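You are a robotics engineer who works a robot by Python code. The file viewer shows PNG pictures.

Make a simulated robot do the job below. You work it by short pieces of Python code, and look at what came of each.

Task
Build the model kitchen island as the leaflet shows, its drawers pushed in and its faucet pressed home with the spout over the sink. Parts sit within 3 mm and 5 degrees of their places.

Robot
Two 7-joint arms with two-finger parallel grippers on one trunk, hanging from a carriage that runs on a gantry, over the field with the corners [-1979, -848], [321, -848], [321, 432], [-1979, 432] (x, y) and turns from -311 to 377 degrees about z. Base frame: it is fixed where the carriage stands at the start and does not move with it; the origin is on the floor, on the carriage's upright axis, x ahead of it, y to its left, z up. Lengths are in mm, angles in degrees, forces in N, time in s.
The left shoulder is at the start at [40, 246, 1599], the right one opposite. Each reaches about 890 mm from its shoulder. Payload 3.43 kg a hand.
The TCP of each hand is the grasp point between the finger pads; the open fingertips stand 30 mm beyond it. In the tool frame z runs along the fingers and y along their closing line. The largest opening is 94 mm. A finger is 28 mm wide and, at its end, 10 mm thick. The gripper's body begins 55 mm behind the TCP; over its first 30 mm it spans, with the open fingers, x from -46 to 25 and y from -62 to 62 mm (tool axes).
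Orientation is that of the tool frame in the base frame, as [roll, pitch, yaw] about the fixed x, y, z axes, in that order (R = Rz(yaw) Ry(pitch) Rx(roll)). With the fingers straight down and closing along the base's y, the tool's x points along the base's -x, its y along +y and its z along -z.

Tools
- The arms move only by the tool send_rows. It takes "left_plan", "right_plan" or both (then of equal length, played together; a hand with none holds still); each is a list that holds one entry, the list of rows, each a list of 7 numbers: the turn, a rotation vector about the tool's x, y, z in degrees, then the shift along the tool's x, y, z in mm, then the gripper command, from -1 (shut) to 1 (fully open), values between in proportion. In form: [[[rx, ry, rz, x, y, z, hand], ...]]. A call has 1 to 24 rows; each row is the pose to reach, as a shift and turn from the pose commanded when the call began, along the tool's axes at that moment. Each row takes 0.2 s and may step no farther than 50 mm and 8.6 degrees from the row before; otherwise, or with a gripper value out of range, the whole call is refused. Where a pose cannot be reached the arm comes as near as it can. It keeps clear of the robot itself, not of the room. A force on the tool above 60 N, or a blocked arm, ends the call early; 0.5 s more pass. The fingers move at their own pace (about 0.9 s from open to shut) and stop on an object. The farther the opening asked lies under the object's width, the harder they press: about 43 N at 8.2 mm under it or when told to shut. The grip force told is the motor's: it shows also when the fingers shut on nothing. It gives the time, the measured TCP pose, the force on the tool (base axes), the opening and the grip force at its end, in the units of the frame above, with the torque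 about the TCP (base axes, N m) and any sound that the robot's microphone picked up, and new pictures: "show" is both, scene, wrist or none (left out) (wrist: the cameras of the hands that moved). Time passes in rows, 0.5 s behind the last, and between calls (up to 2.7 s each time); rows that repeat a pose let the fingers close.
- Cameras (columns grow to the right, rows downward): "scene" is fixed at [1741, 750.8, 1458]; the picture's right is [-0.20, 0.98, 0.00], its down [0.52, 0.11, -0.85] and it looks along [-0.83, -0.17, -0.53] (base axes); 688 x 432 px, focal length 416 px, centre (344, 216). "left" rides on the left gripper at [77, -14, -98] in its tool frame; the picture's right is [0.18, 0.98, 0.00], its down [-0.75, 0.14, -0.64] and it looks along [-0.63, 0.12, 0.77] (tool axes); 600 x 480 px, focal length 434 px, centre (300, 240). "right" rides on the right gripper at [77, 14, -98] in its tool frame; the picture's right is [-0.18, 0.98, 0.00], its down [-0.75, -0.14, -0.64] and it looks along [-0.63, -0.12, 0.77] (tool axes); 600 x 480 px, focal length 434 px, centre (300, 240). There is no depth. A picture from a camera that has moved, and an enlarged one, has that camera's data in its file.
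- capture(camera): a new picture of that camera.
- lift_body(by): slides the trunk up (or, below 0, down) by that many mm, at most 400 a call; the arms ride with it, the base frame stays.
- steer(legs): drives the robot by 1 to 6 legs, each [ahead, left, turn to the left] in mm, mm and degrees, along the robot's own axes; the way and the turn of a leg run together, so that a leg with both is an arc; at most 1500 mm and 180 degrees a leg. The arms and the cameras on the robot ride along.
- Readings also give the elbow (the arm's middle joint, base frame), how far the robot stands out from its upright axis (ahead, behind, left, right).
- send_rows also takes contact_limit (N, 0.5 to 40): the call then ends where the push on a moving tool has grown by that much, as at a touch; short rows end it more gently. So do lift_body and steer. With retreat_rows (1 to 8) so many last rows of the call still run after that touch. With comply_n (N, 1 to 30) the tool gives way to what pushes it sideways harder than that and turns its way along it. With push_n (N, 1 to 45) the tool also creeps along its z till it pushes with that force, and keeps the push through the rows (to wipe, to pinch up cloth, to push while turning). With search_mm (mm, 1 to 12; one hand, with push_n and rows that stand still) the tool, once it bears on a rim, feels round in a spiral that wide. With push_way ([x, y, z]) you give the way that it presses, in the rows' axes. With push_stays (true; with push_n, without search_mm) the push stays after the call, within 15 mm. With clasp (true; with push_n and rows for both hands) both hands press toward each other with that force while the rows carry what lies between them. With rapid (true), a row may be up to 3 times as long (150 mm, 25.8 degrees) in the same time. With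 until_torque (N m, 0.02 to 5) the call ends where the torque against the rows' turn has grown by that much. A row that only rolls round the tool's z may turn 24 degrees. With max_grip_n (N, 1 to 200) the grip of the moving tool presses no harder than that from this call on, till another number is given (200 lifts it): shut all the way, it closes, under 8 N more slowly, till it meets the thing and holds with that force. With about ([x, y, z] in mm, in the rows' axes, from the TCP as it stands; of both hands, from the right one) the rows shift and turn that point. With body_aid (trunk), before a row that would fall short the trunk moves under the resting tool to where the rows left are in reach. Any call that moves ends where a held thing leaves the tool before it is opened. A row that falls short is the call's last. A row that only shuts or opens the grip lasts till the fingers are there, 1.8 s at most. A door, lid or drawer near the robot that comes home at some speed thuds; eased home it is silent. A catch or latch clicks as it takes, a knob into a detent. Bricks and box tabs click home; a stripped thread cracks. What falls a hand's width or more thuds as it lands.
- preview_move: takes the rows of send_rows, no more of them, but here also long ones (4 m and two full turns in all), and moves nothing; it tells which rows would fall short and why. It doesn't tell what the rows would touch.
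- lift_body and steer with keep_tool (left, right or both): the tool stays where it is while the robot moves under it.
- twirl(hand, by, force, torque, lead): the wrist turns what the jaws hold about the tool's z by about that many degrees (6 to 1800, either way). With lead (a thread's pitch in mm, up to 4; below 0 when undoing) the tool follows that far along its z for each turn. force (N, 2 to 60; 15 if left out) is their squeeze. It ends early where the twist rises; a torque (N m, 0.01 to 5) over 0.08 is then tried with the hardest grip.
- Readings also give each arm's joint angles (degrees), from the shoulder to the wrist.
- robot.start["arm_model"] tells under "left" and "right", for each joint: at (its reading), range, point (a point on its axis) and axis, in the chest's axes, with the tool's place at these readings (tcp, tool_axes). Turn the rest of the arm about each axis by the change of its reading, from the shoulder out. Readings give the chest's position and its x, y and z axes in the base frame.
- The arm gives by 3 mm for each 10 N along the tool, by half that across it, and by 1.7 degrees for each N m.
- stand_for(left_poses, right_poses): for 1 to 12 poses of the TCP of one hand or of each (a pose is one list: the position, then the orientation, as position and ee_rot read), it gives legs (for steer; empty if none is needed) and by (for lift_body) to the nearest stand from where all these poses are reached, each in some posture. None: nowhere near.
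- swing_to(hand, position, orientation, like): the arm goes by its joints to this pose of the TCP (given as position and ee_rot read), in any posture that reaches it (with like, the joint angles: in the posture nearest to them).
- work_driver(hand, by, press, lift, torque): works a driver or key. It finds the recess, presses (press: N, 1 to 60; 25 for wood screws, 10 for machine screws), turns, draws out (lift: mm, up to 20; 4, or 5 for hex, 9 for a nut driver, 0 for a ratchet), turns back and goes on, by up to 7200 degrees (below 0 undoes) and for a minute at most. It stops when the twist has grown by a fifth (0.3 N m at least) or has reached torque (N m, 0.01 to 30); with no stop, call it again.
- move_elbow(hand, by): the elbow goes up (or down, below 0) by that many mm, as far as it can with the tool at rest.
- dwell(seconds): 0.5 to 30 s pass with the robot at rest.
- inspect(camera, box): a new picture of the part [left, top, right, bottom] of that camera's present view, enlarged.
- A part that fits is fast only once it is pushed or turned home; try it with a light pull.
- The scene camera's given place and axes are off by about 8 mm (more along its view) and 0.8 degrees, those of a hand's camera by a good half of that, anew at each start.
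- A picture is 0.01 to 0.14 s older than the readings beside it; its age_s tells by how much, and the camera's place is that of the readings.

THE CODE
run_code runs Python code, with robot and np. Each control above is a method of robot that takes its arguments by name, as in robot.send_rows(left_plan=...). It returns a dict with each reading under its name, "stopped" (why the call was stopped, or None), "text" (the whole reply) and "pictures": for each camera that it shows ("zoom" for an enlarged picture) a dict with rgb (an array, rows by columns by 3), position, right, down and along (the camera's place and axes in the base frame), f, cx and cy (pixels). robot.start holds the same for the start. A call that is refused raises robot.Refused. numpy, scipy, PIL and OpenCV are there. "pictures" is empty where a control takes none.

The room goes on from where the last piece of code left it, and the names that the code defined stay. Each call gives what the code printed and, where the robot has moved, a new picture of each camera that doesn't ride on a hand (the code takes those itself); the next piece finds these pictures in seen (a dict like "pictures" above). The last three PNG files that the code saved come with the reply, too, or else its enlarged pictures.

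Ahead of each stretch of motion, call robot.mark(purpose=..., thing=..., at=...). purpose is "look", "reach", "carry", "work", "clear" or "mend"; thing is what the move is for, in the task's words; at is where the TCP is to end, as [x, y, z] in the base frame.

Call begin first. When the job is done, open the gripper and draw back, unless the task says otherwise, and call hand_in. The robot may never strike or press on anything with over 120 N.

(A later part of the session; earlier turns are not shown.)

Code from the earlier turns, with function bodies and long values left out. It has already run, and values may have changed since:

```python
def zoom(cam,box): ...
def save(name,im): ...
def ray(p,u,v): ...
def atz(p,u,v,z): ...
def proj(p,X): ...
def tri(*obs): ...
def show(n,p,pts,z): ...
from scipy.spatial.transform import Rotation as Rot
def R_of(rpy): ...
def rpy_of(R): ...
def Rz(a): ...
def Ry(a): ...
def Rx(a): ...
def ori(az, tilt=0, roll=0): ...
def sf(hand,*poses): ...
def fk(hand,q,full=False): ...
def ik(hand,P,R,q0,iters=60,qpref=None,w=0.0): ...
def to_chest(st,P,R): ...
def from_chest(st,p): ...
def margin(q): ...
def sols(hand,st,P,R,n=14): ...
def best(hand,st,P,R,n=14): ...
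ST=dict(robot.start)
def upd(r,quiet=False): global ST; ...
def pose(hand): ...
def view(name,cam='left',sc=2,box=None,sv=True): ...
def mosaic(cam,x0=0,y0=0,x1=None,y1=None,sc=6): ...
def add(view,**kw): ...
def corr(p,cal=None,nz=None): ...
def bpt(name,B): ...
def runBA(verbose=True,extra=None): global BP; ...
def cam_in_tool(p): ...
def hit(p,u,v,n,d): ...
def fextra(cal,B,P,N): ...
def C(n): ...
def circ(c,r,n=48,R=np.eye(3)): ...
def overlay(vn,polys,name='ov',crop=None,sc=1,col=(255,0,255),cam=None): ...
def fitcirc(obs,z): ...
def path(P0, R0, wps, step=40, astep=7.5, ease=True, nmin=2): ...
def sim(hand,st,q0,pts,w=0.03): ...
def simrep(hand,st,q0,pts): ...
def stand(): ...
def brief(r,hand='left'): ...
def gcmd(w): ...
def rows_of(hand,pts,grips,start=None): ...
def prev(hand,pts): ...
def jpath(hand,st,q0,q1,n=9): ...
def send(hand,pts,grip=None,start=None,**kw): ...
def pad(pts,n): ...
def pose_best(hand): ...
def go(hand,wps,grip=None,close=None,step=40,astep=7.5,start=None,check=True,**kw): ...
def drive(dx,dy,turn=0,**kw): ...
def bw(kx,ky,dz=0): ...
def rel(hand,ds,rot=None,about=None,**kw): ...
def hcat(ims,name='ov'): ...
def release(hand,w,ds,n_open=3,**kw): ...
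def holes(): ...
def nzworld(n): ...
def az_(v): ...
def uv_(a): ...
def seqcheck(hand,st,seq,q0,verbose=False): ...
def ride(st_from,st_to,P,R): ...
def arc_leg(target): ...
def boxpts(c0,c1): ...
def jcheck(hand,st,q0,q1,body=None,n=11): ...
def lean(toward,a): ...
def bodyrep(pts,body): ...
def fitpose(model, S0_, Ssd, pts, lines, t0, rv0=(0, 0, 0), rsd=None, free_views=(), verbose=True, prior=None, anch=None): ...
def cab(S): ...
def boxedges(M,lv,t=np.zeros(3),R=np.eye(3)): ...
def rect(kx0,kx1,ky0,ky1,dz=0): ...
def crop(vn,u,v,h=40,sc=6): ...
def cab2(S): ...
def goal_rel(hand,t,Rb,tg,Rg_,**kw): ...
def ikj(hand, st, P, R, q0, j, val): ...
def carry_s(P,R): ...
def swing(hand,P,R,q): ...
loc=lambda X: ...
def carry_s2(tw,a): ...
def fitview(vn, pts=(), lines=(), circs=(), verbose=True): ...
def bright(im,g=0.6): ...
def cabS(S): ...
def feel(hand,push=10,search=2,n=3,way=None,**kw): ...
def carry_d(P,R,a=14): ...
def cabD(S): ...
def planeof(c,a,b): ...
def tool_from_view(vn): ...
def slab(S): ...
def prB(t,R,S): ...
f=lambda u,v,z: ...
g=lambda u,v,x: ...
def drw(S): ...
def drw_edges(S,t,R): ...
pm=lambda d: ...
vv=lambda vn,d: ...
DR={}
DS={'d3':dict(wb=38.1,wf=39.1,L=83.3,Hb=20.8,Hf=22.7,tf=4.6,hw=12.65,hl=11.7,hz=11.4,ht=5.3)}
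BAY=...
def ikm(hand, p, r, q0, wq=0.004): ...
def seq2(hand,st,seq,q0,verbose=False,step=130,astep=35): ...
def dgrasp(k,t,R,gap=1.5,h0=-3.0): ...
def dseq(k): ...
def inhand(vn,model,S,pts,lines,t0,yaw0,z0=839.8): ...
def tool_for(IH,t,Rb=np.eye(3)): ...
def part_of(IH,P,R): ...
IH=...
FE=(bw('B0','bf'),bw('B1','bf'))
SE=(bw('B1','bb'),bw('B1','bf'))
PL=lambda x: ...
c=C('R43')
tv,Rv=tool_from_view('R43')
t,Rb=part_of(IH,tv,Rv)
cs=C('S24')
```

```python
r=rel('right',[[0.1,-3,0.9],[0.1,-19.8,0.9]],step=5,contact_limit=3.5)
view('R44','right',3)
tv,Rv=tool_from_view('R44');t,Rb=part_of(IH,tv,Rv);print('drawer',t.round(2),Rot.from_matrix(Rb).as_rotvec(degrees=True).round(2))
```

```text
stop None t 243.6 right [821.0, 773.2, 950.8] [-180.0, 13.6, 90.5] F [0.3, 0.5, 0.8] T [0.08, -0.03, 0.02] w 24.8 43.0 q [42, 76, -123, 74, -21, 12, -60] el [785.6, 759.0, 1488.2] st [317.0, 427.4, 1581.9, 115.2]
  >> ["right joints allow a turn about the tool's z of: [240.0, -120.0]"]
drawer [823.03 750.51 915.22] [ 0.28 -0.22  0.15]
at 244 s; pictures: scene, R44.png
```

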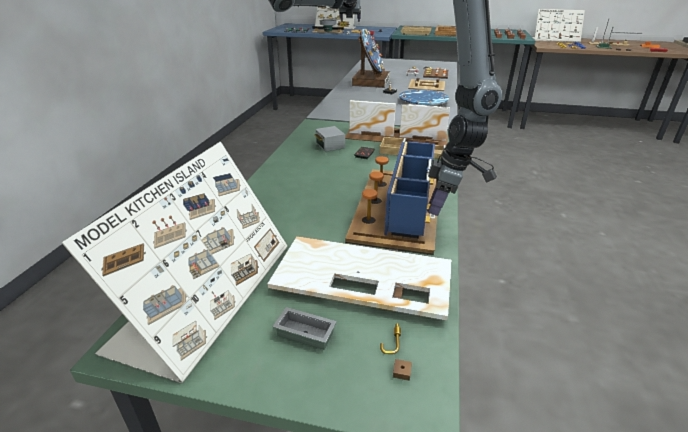

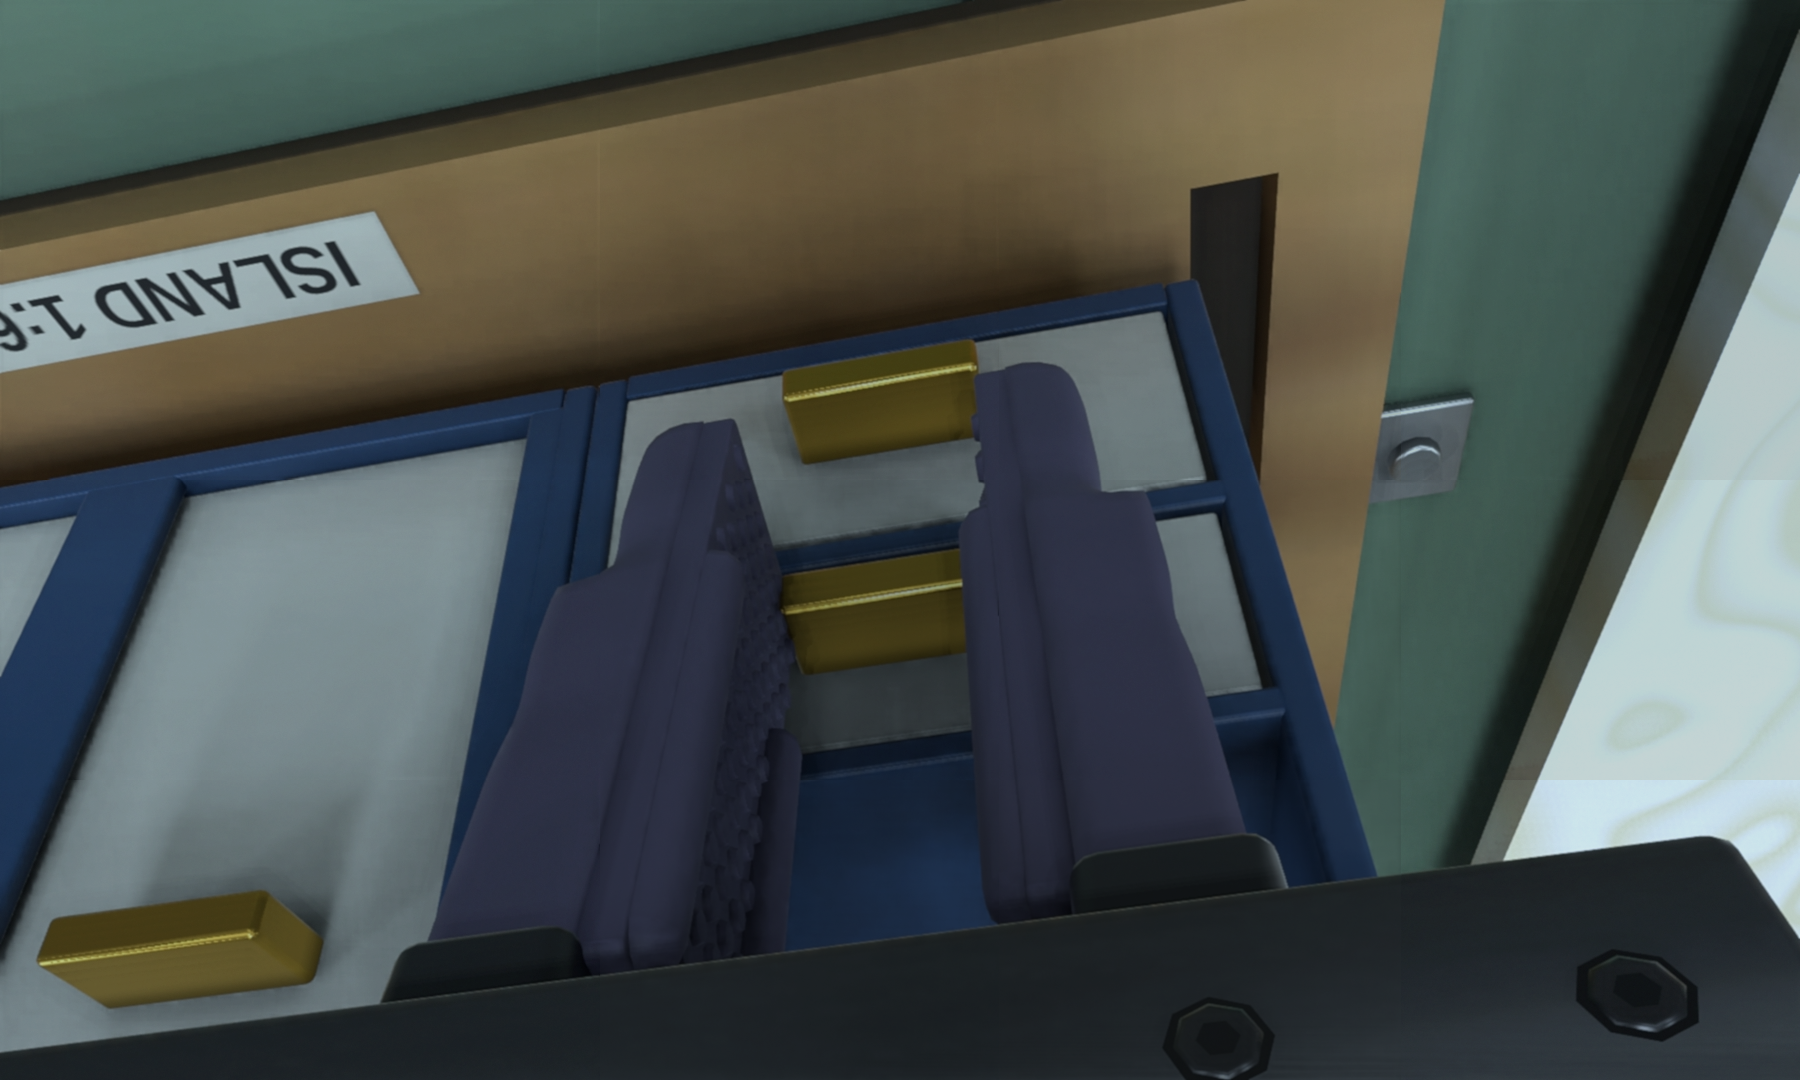

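```python
P,R=pose_best('right')
G=dgrasp('d3',DR['d3'][0]*[1,1,0]+[0,0,839.8],DR['d3'][1],h0=-2.6);Hh=G[0]+DR['d3'][1]@np.array([0,8,50.])
robot.mark(purpose='reach',thing='drawer',at=G[0].round(1).tolist())
ds=[[0,16,5],([-35,42,14],ori(270,13)),(np.array([400,826,958.])-P,ori(270,11)),(Hh-P,G[1])]
wps=[(P+np.array(d[0],float),d[1]) if isinstance(d,tuple) else (P+np.array(d,float),R) for d in ds]
pts=path(P,R,wps);simrep('right',stand(),ST['right_joint angles'],pts);prev('right',pts)
r=release('right',44,ds)
view('R45','right',3)
overlay('R45',drw_edges(DS['d3'],*DR['d3'][:2])+drw_edges(DS['d1'],*DR['d1'][:2]),'R45');
```

```text
n 16 maxerr 0.0 minmargin 24 minelbow 1376 [  53   17 -108   63  -52   -9  -19] [ 476.  835. 1376.]
  preview: every row is in reach
stop None t 248.5 right [261.7, 822.5, 929.4] [-179.9, 10.1, 89.9] F [-0.9, -0.3, 0.1] T [-0.03, -0.01, 0.01] w 43.9 0.0 q [54, 18, -107, 64, -53, -10, -20] el [477.7, 835.8, 1376.8] st [317.4, 427.9, 1580.5, 115.2]
  >> ["right joints allow a turn about the tool's z of: [340.0, -180.0]"]
at 249 s; pictures: scene, R45.png
```

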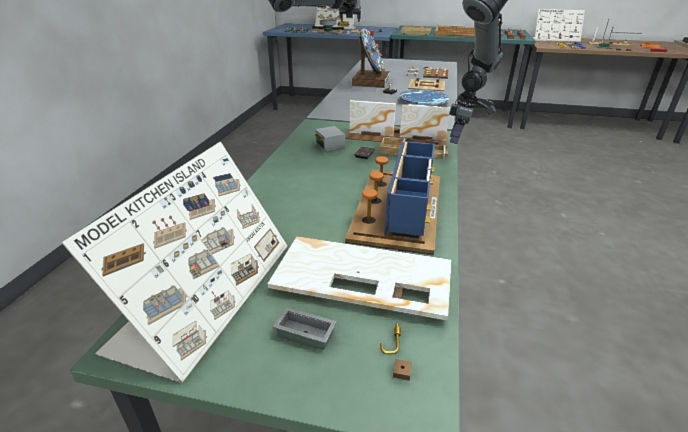

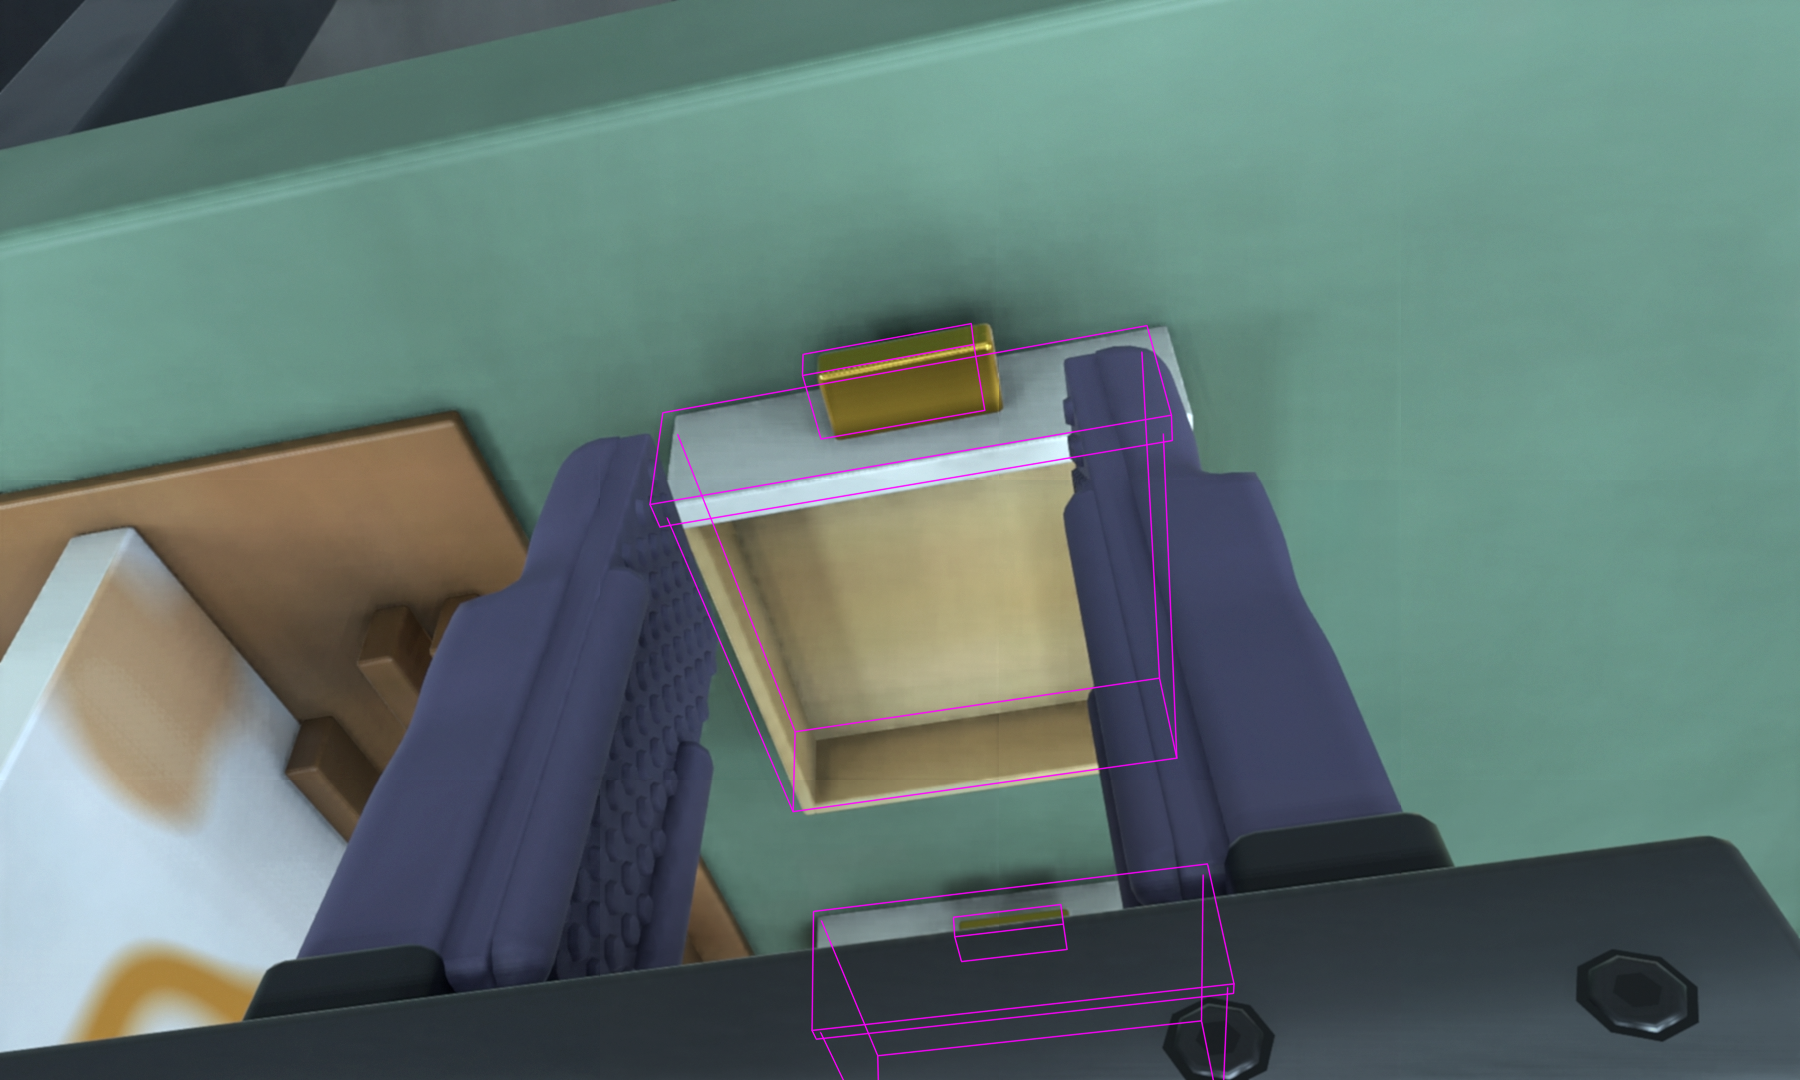

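```python
t,Rb,_=fitpose(drw,DS['d3'],{},vv('R45',dict(FBp=(1167,326),FBm=(675,416),FTp=(1194,417),RTm=(805,814),GTm=(835,439),GTp=(1002,410),HTp=(992,347),HTm=(820,379))),[('R45','FTp','FTm',1068,437),('R45','FTp','FTm',678,504),('R45','RTp','RTm',1098,772)],DR['d3'][0],(0,0,0),rsd=(.1,.1,3),prior=lambda t,R,S:[(t[2]-839.8)/1.])
tv,Rv=tool_from_view('R45');P,R=pose_best('right');print(tv,P)
G=dgrasp('d3',t,Rb,h0=-2.6)
s=(tv,Rot.from_matrix([Rv,R]).mean().as_matrix())
r=go('right',[(G[0]+[0,2,14],G[1]),G],start=s,step=25,close=-1)
view('R46','right',3);print(G[0],pose_best('right')[0],tool_from_view('R46')[0])
```

```text
rms 1.4 [('R45FTp', np.float64(-2.5))]
t [265.72 793.47 841.39] +- [0.09 0.33 0.41] rv [ 0.08  0.02 -0.14] +- [0.1  0.1  0.13] {} {}
[263.46639349 822.67295343 930.9540976 ] [262.58319674 822.58647672 930.1770488 ]
stop None t 250.6 right [264.1, 814.6, 875.3] [-179.6, 9.9, 90.1] F [0.1, 0.0, -0.4] T [-0.02, 0.02, 0.0] w 24.5 43.0 q [48, 11, -109, 49, -47, -6, -25] el [452.3, 804.5, 1345.2] st [317.4, 427.9, 1580.5, 115.2]
  >> ["right joints allow a turn about the tool's z of: [330.0, -170.0]"]
[265.7768361  813.98848826 877.72771262] [263.94276468 815.38012263 875.49937312] [263.78552936 816.16024527 875.69874623]
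at 251 s; pictures: scene, R46.png
```

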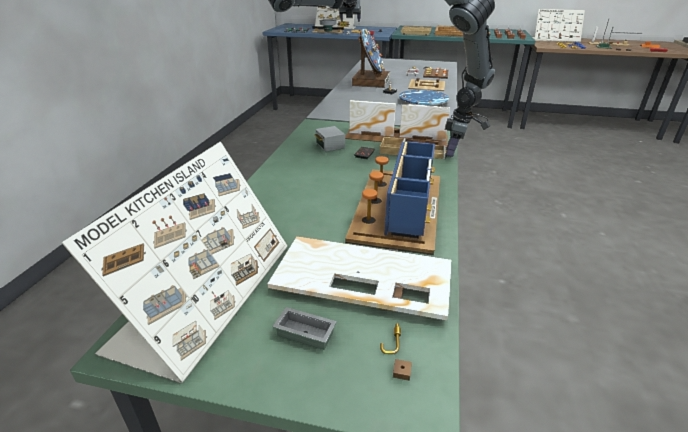

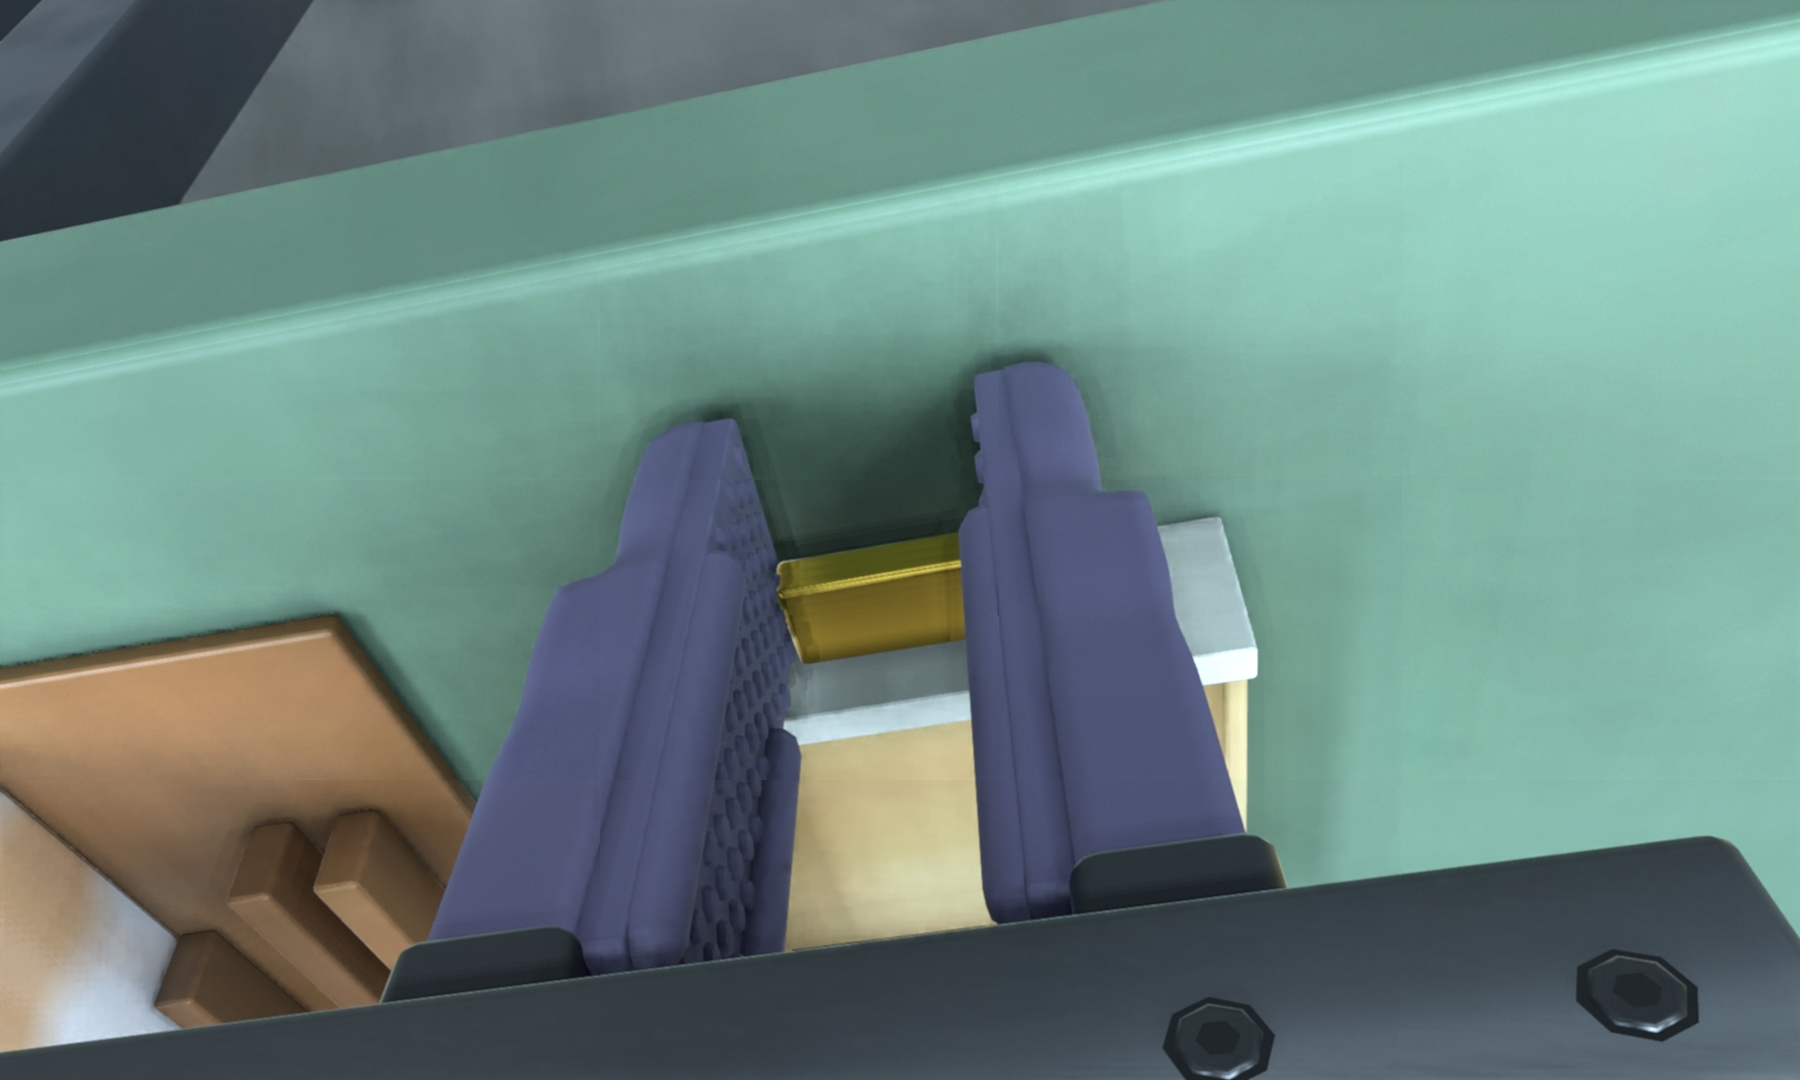

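```python
IH=inhand('R46',drw,DS['d3'],[('FBp',1220,517),('FTp',1257,647),('BTp',1256,677),('GTm',804,663)],
  [('FTp','FTm',786,719),('FTp','FTm',968,689),('BTp','BTm',800,743),('BTp','BTm',970,719),('STp','RTp',1246,820),('STp','RTp',1247,690),('HBp','HBm',785,561),('HBp','HBm',958,533)],[264,793.3,839.8],0)
print(IH[0].round(2),Rot.from_matrix(ori(270,10)@IH[1]).as_rotvec(degrees=True).round(2))
BAY['d3']=np.array([821.8,750.3,947.4])
F=tool_for(IH,BAY['d3']+[-1.2,90,1.2]);print(F[0],rpy_of(F[1]))
P,R=pose_best('right')
wps=[(P+[0,2,24],R),(P+[45,28,65],R),(np.array([470,878,975.]),F[1]),(F[0]+[-50,14,2],F[1]),F]
pts=path(P,R,wps);bodyrep(pts,(boxpts([-39,-83.3,0],[39,0,23])@IH[1].T+IH[0]))
robot.mark(purpose='carry',thing='drawer',at=[821.7,772,984])
r=go('right',wps)
view('R47','right',3);view('S25','scene',6,[405,150,485,230],sv=False)
P,R=pose_best('right');t,Rb=part_of(IH,P,R);print(t,Rot.from_matrix(Rb).as_rotvec(degrees=True))
overlay('S25',drw_edges(DS['d3'],t,Rb),'S25',sc=2);
```

```text
rms 1.4 [('R46FBp', np.float64(-2.9)), ('R46FTpFTm', np.float64(3.1))]
t [263.98 796.05 839.69] +- [0.09 0.34 0.31] rv [-0.29 -0.11  0.65] +- [0.29 0.2  0.26] {} {}
[-13.65   0.4   38.91] [-0.45 -0.45  0.59]
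[820.69300217 860.22387391 984.70809221] [-179.54315177    9.5547237    89.48436959]
    [264. 817. 895.] [225. 713. 859.] [304. 797. 883.]
    [314. 845. 943.] [275. 741. 907.] [354. 826. 930.]
    [387. 867. 964.] [348. 764. 928.] [427. 847. 951.]
    [465. 878. 975.] [426. 775. 939.] [504. 858. 962.]
    [544. 878. 980.] [505. 775. 944.] [583. 858. 967.]
    [623. 877. 984.] [584. 774. 947.] [662. 857. 970.]
    [702. 876. 986.] [663. 773. 950.] [741. 856. 973.]
    [781. 873. 987.] [742. 770. 950.] [820. 853. 973.]
    [821. 860. 985.] [782. 757. 949.] [860. 840. 972.]
stop None t 254.5 right [821.8, 855.2, 982.1] [-179.6, 9.7, 89.1] F [-0.2, -0.2, -0.9] T [0.04, 0.0, -0.01] w 24.5 43.0 q [49, 77, -120, 70, -29, 15, -62] el [788.2, 768.5, 1501.4] st [316.6, 427.4, 1582.6, 115.2]
  >> ["right joints allow a turn about the tool's z of: [240.0, -110.0]"]
[821.74990339 835.54108556 946.38179445] [-0.15911638 -0.13836588 -0.41047754]
at 254 s; pictures: scene, R47.png, S25.png
```

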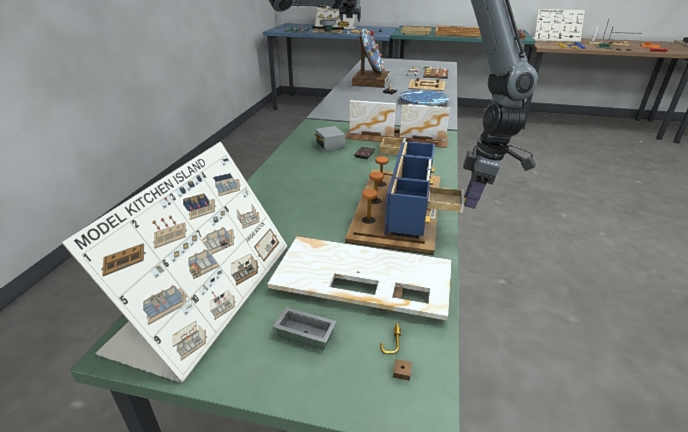

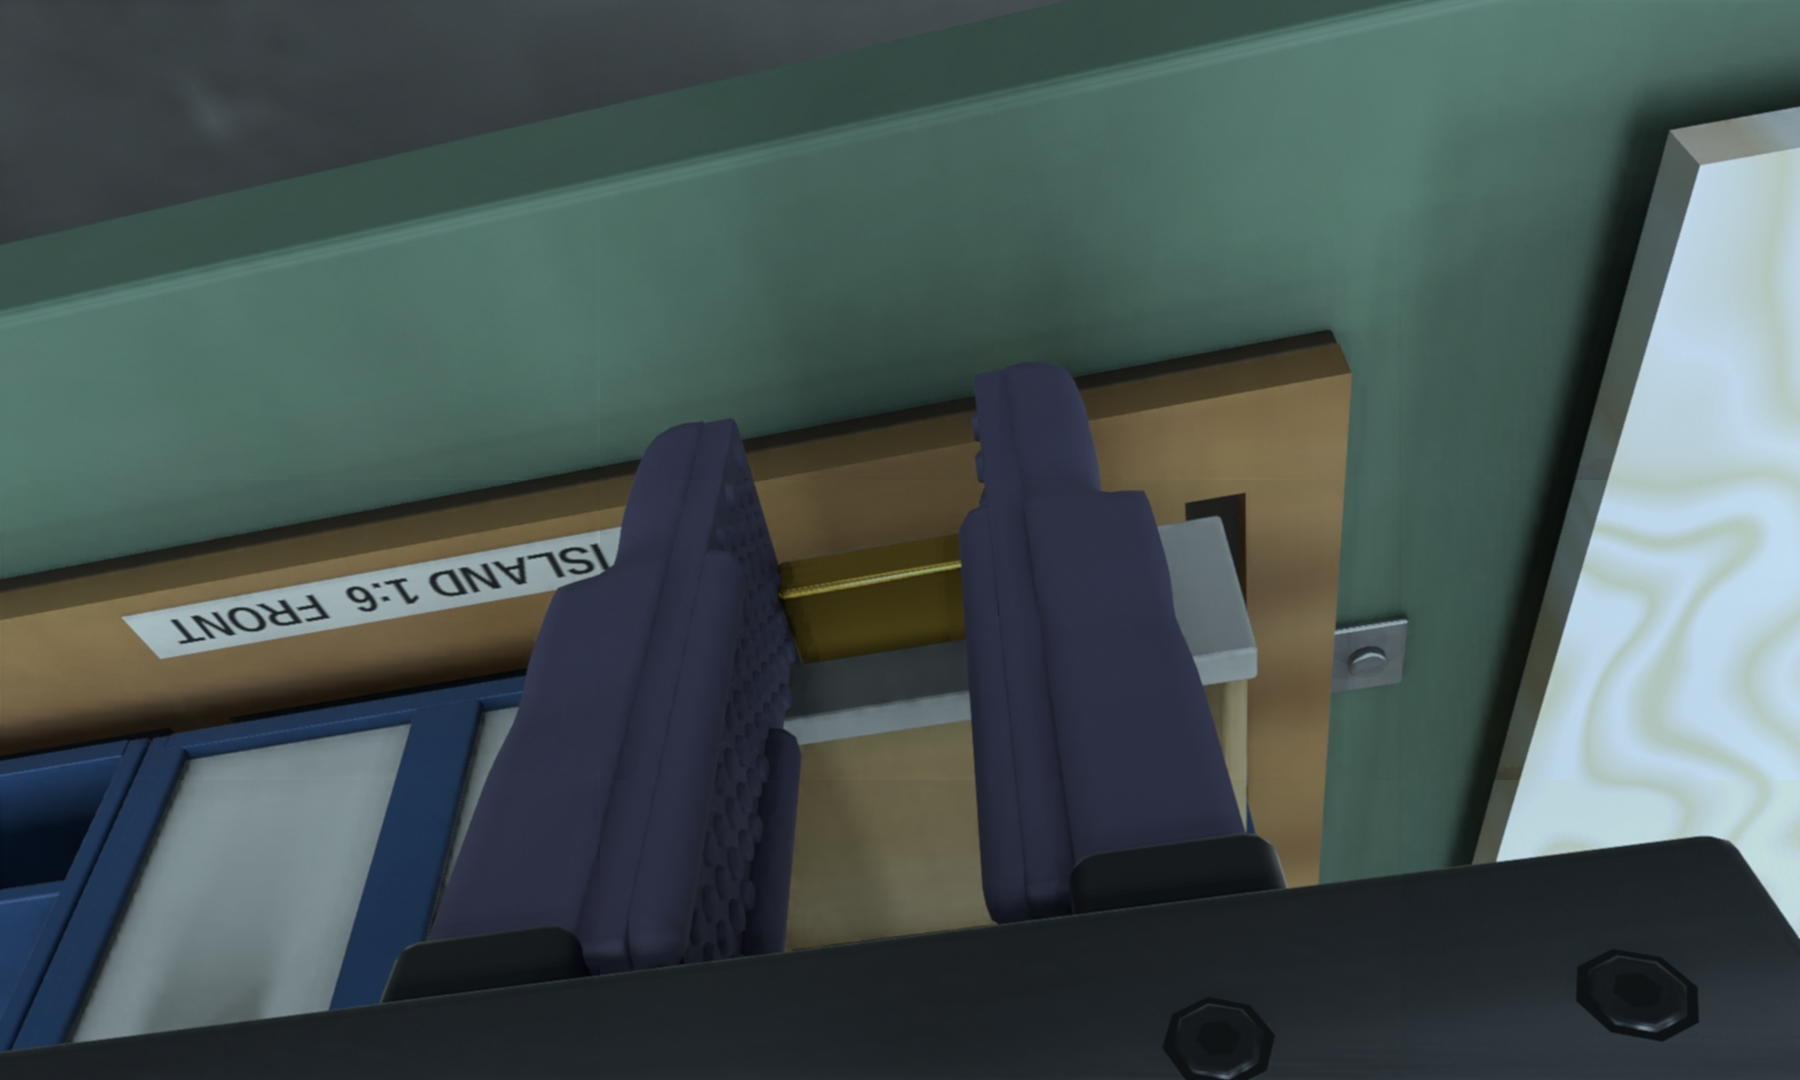

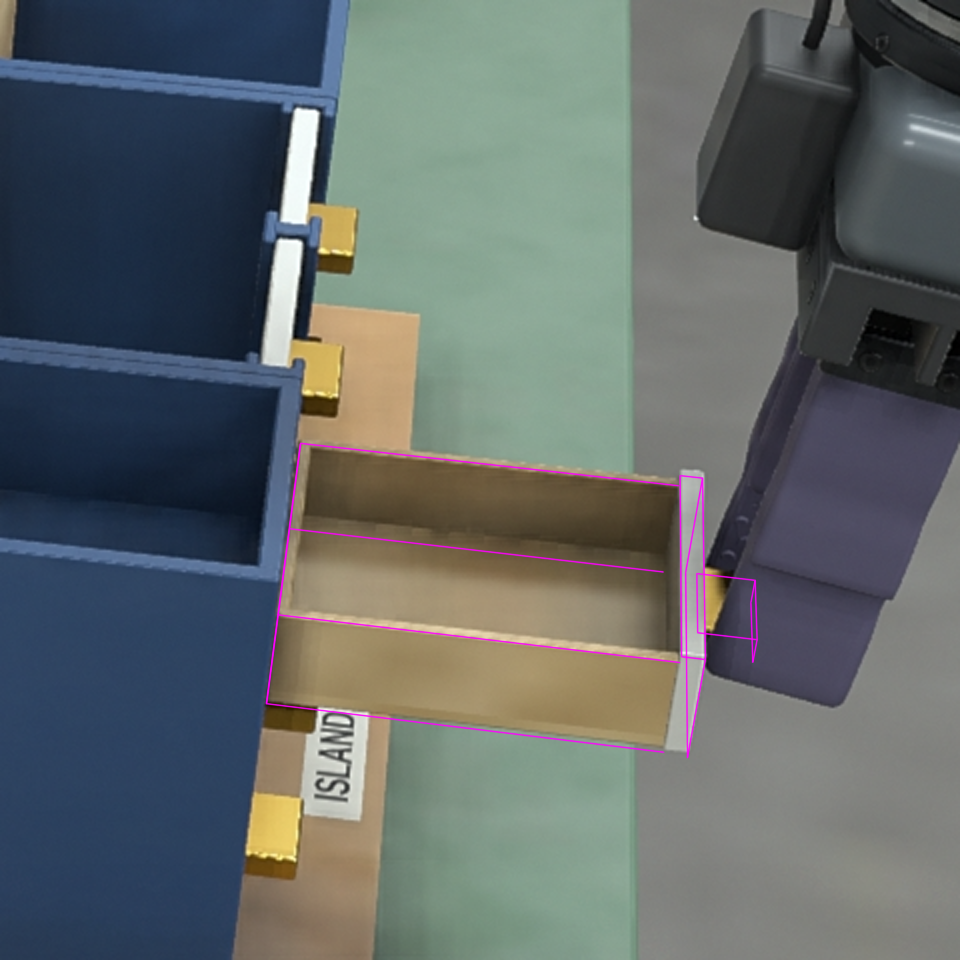

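```python
fitview('R47',[(bw('B1','bf'),1352,372),(bw('EL1','ef'),1246,492),(bw('EL0','ef'),1185,503)],[FE+(0,620),SE+(1320,885),PL(693.2)+(410,724),PL(709.1)+(480,706),PL(693.2)+(331,1008)])
tv,Rv=tool_from_view('R47');t,Rb=part_of(IH,tv,Rv);print('drawer',t.round(2),Rot.from_matrix(Rb).as_rotvec(degrees=True).round(2),'rear',(t+Rb@[0,-83.3,0]).round(2))
cs=C('S25');print([hit(cs,u/2,v/2,[1,0,0],t[0]+w).round(1) for u,v,w in((267,703,38.1),(280,614,38.1),(687,750,39.1),(705,655,39.1),(301,442,-38.1),(703,472,-39.1))])
print('cab top',hit(cs,280/2,579/2,[1,0,0],866.2).round(1),'d4 handle',hit(cs,314/2,731/2,[1,0,0],821.8+12.6).round(1),'d2',hit(cs,296/2,879/2,[1,0,0],821.8+12.6).round(1))
c=C('R47');print('oven cab',[hit(c,u,v,[0,1,0],751.3).round(1) for u,v in((150,739),(125,757),(62,880),(57,896),(0,775),(0,889),(0,906))])
```

```text
R47 noise [-0.75  0.94 -0.26 -0.05 -0.04 -0.02] res [ 0.1  0.8 -0.3 -0.3  1.3 -0.9 -2.7  0.7  0.5 -0.8 -1.4]
drawer [820.92 835.58 947.67] [-0.21 -0.17 -0.46] rear [820.26 752.28 947.97]
[array([859. , 752.1, 946.7]), array([859. , 752.4, 967.6]), array([860. , 835. , 947.7]), array([860. , 835.2, 969.8]), array([782.8, 752.6, 967.6]), array([781.8, 835.8, 970. ])]
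cab top [866.2 751.5 979.5] d4 handle [834.4 762.5 927.1] d2 [834.4 762.8 890.3]
oven cab [array([625.2, 751.3, 869.9]), array([620.5, 751.3, 874.4]), array([618.9, 751.3, 908.2]), array([619.6, 751.3, 912.3]), array([587.2, 751.3, 873.5]), array([603.7, 751.3, 908. ]), array([606. , 751.3, 912.7])]
at 254 s; pictures: none, as the robot has not moved
```

```python
robot.mark(purpose='work',thing='drawer',at=[822,771,984])
P,R=pose_best('right');Q=Rz(0.4)
w=lambda d:(t+Q@(P-t)+np.array(d),Q@R)
pts=[w([0.9,0.3,1.9]),w([0.9,0,1.9])]+path(*w([0.9,0,1.9]),[w([0.9,-20,1.7]),w([0.9,-70,1.0]),w([0.9,-85.6,0.9])],step=8)
r=send('right',pts,start=(P,R),contact_limit=3.5)
view('R48','right',3)
tv,Rv=tool_from_view('R48');t,Rb=part_of(IH,tv,Rv);print('drawer',t.round(2),Rot.from_matrix(Rb).as_rotvec(degrees=True).round(2))
view('S26','scene',6,[385,150,465,230],sv=False);overlay('S26',[],'S26',sc=2);
```

```text
stop None t 258.8 right [823.7, 770.5, 986.7] [-179.6, 9.7, 89.4] F [-0.3, 0.2, -1.2] T [0.04, 0.01, -0.08] w 24.5 42.9 q [43, 84, -121, 84, -21, 7, -62] el [811.8, 739.8, 1524.2] st [316.5, 427.4, 1582.6, 115.2]
  >> ["right joints allow a turn about the tool's z of: [230.0, -110.0]"]
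drawer [824.19 751.4  949.46] [ 0.03 -0.07  0.02]
at 259 s; pictures: scene, R48.png, S26.png
```

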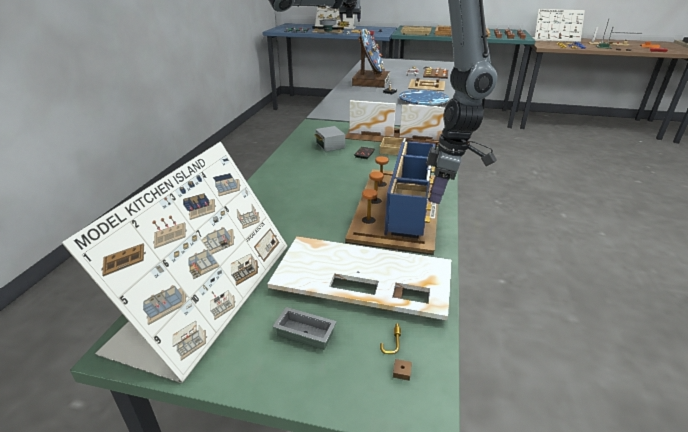

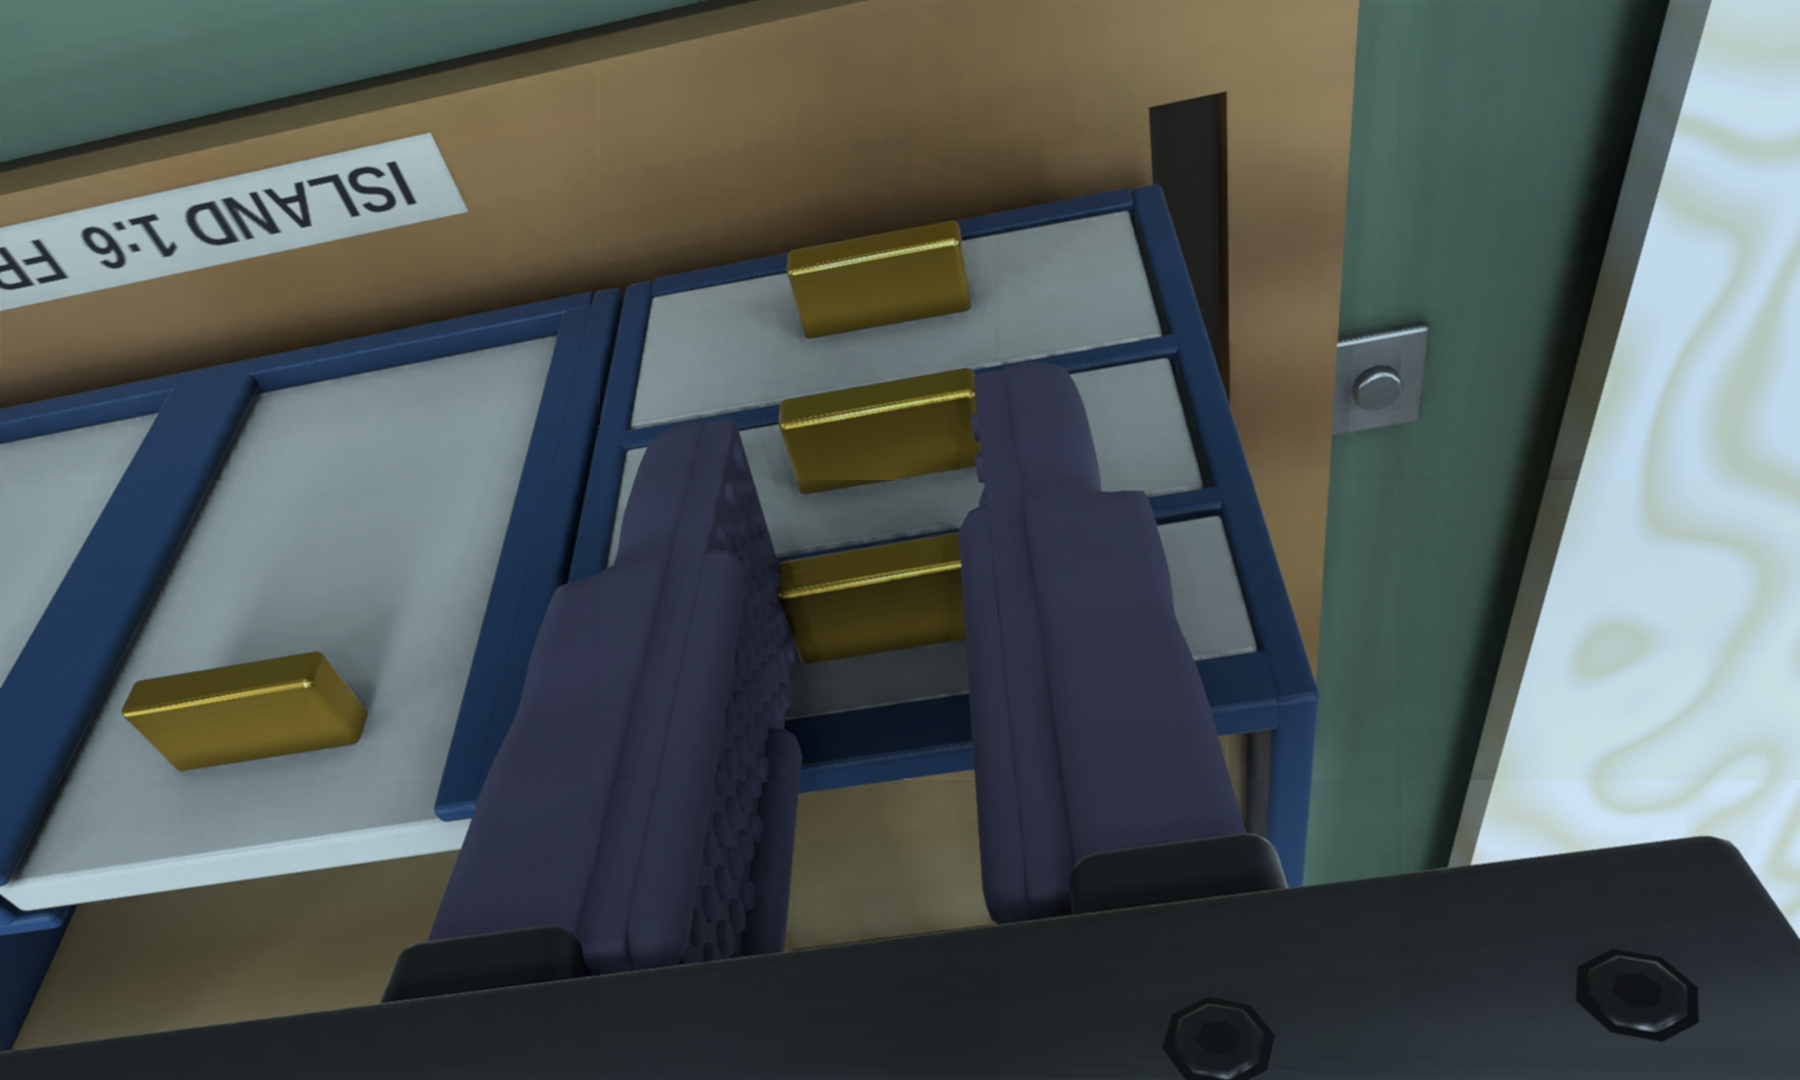

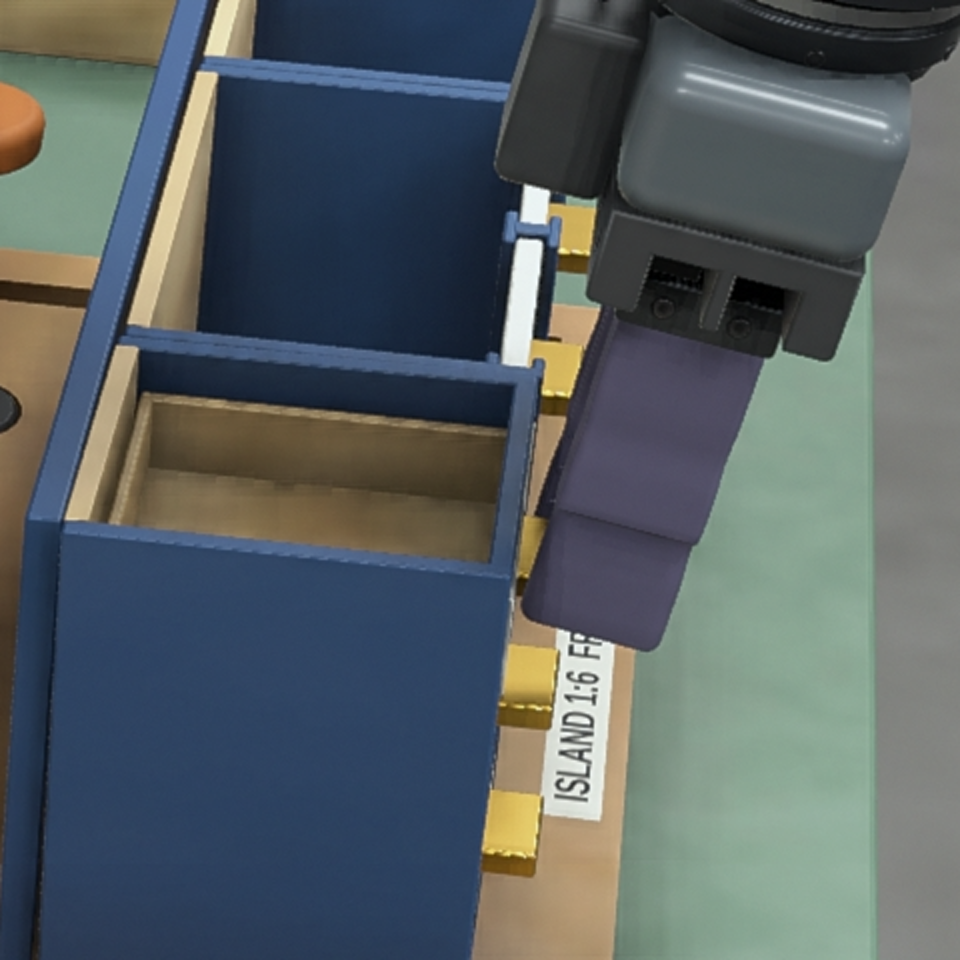

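```python
r=rel('right',[[-0.6,0.3,-1.6]],step=2)
view('R49','right',3)
view('S27','scene',6,[385,150,465,230],sv=False);overlay('S27',[],'S27',sc=2);
```

```text
stop None t 259.7 right [822.8, 771.5, 984.1] [-179.7, 9.8, 89.5] F [0.5, 1.9, 0.9] T [-0.02, -0.04, -0.02] w 24.5 42.6 q [43, 83, -121, 83, -21, 7, -62] el [809.4, 738.6, 1525.1] st [316.8, 427.5, 1582.6, 115.2]
  >> ["right joints allow a turn about the tool's z of: [230.0, -110.0]"]
at 260 s; pictures: scene, R49.png, S27.png
```

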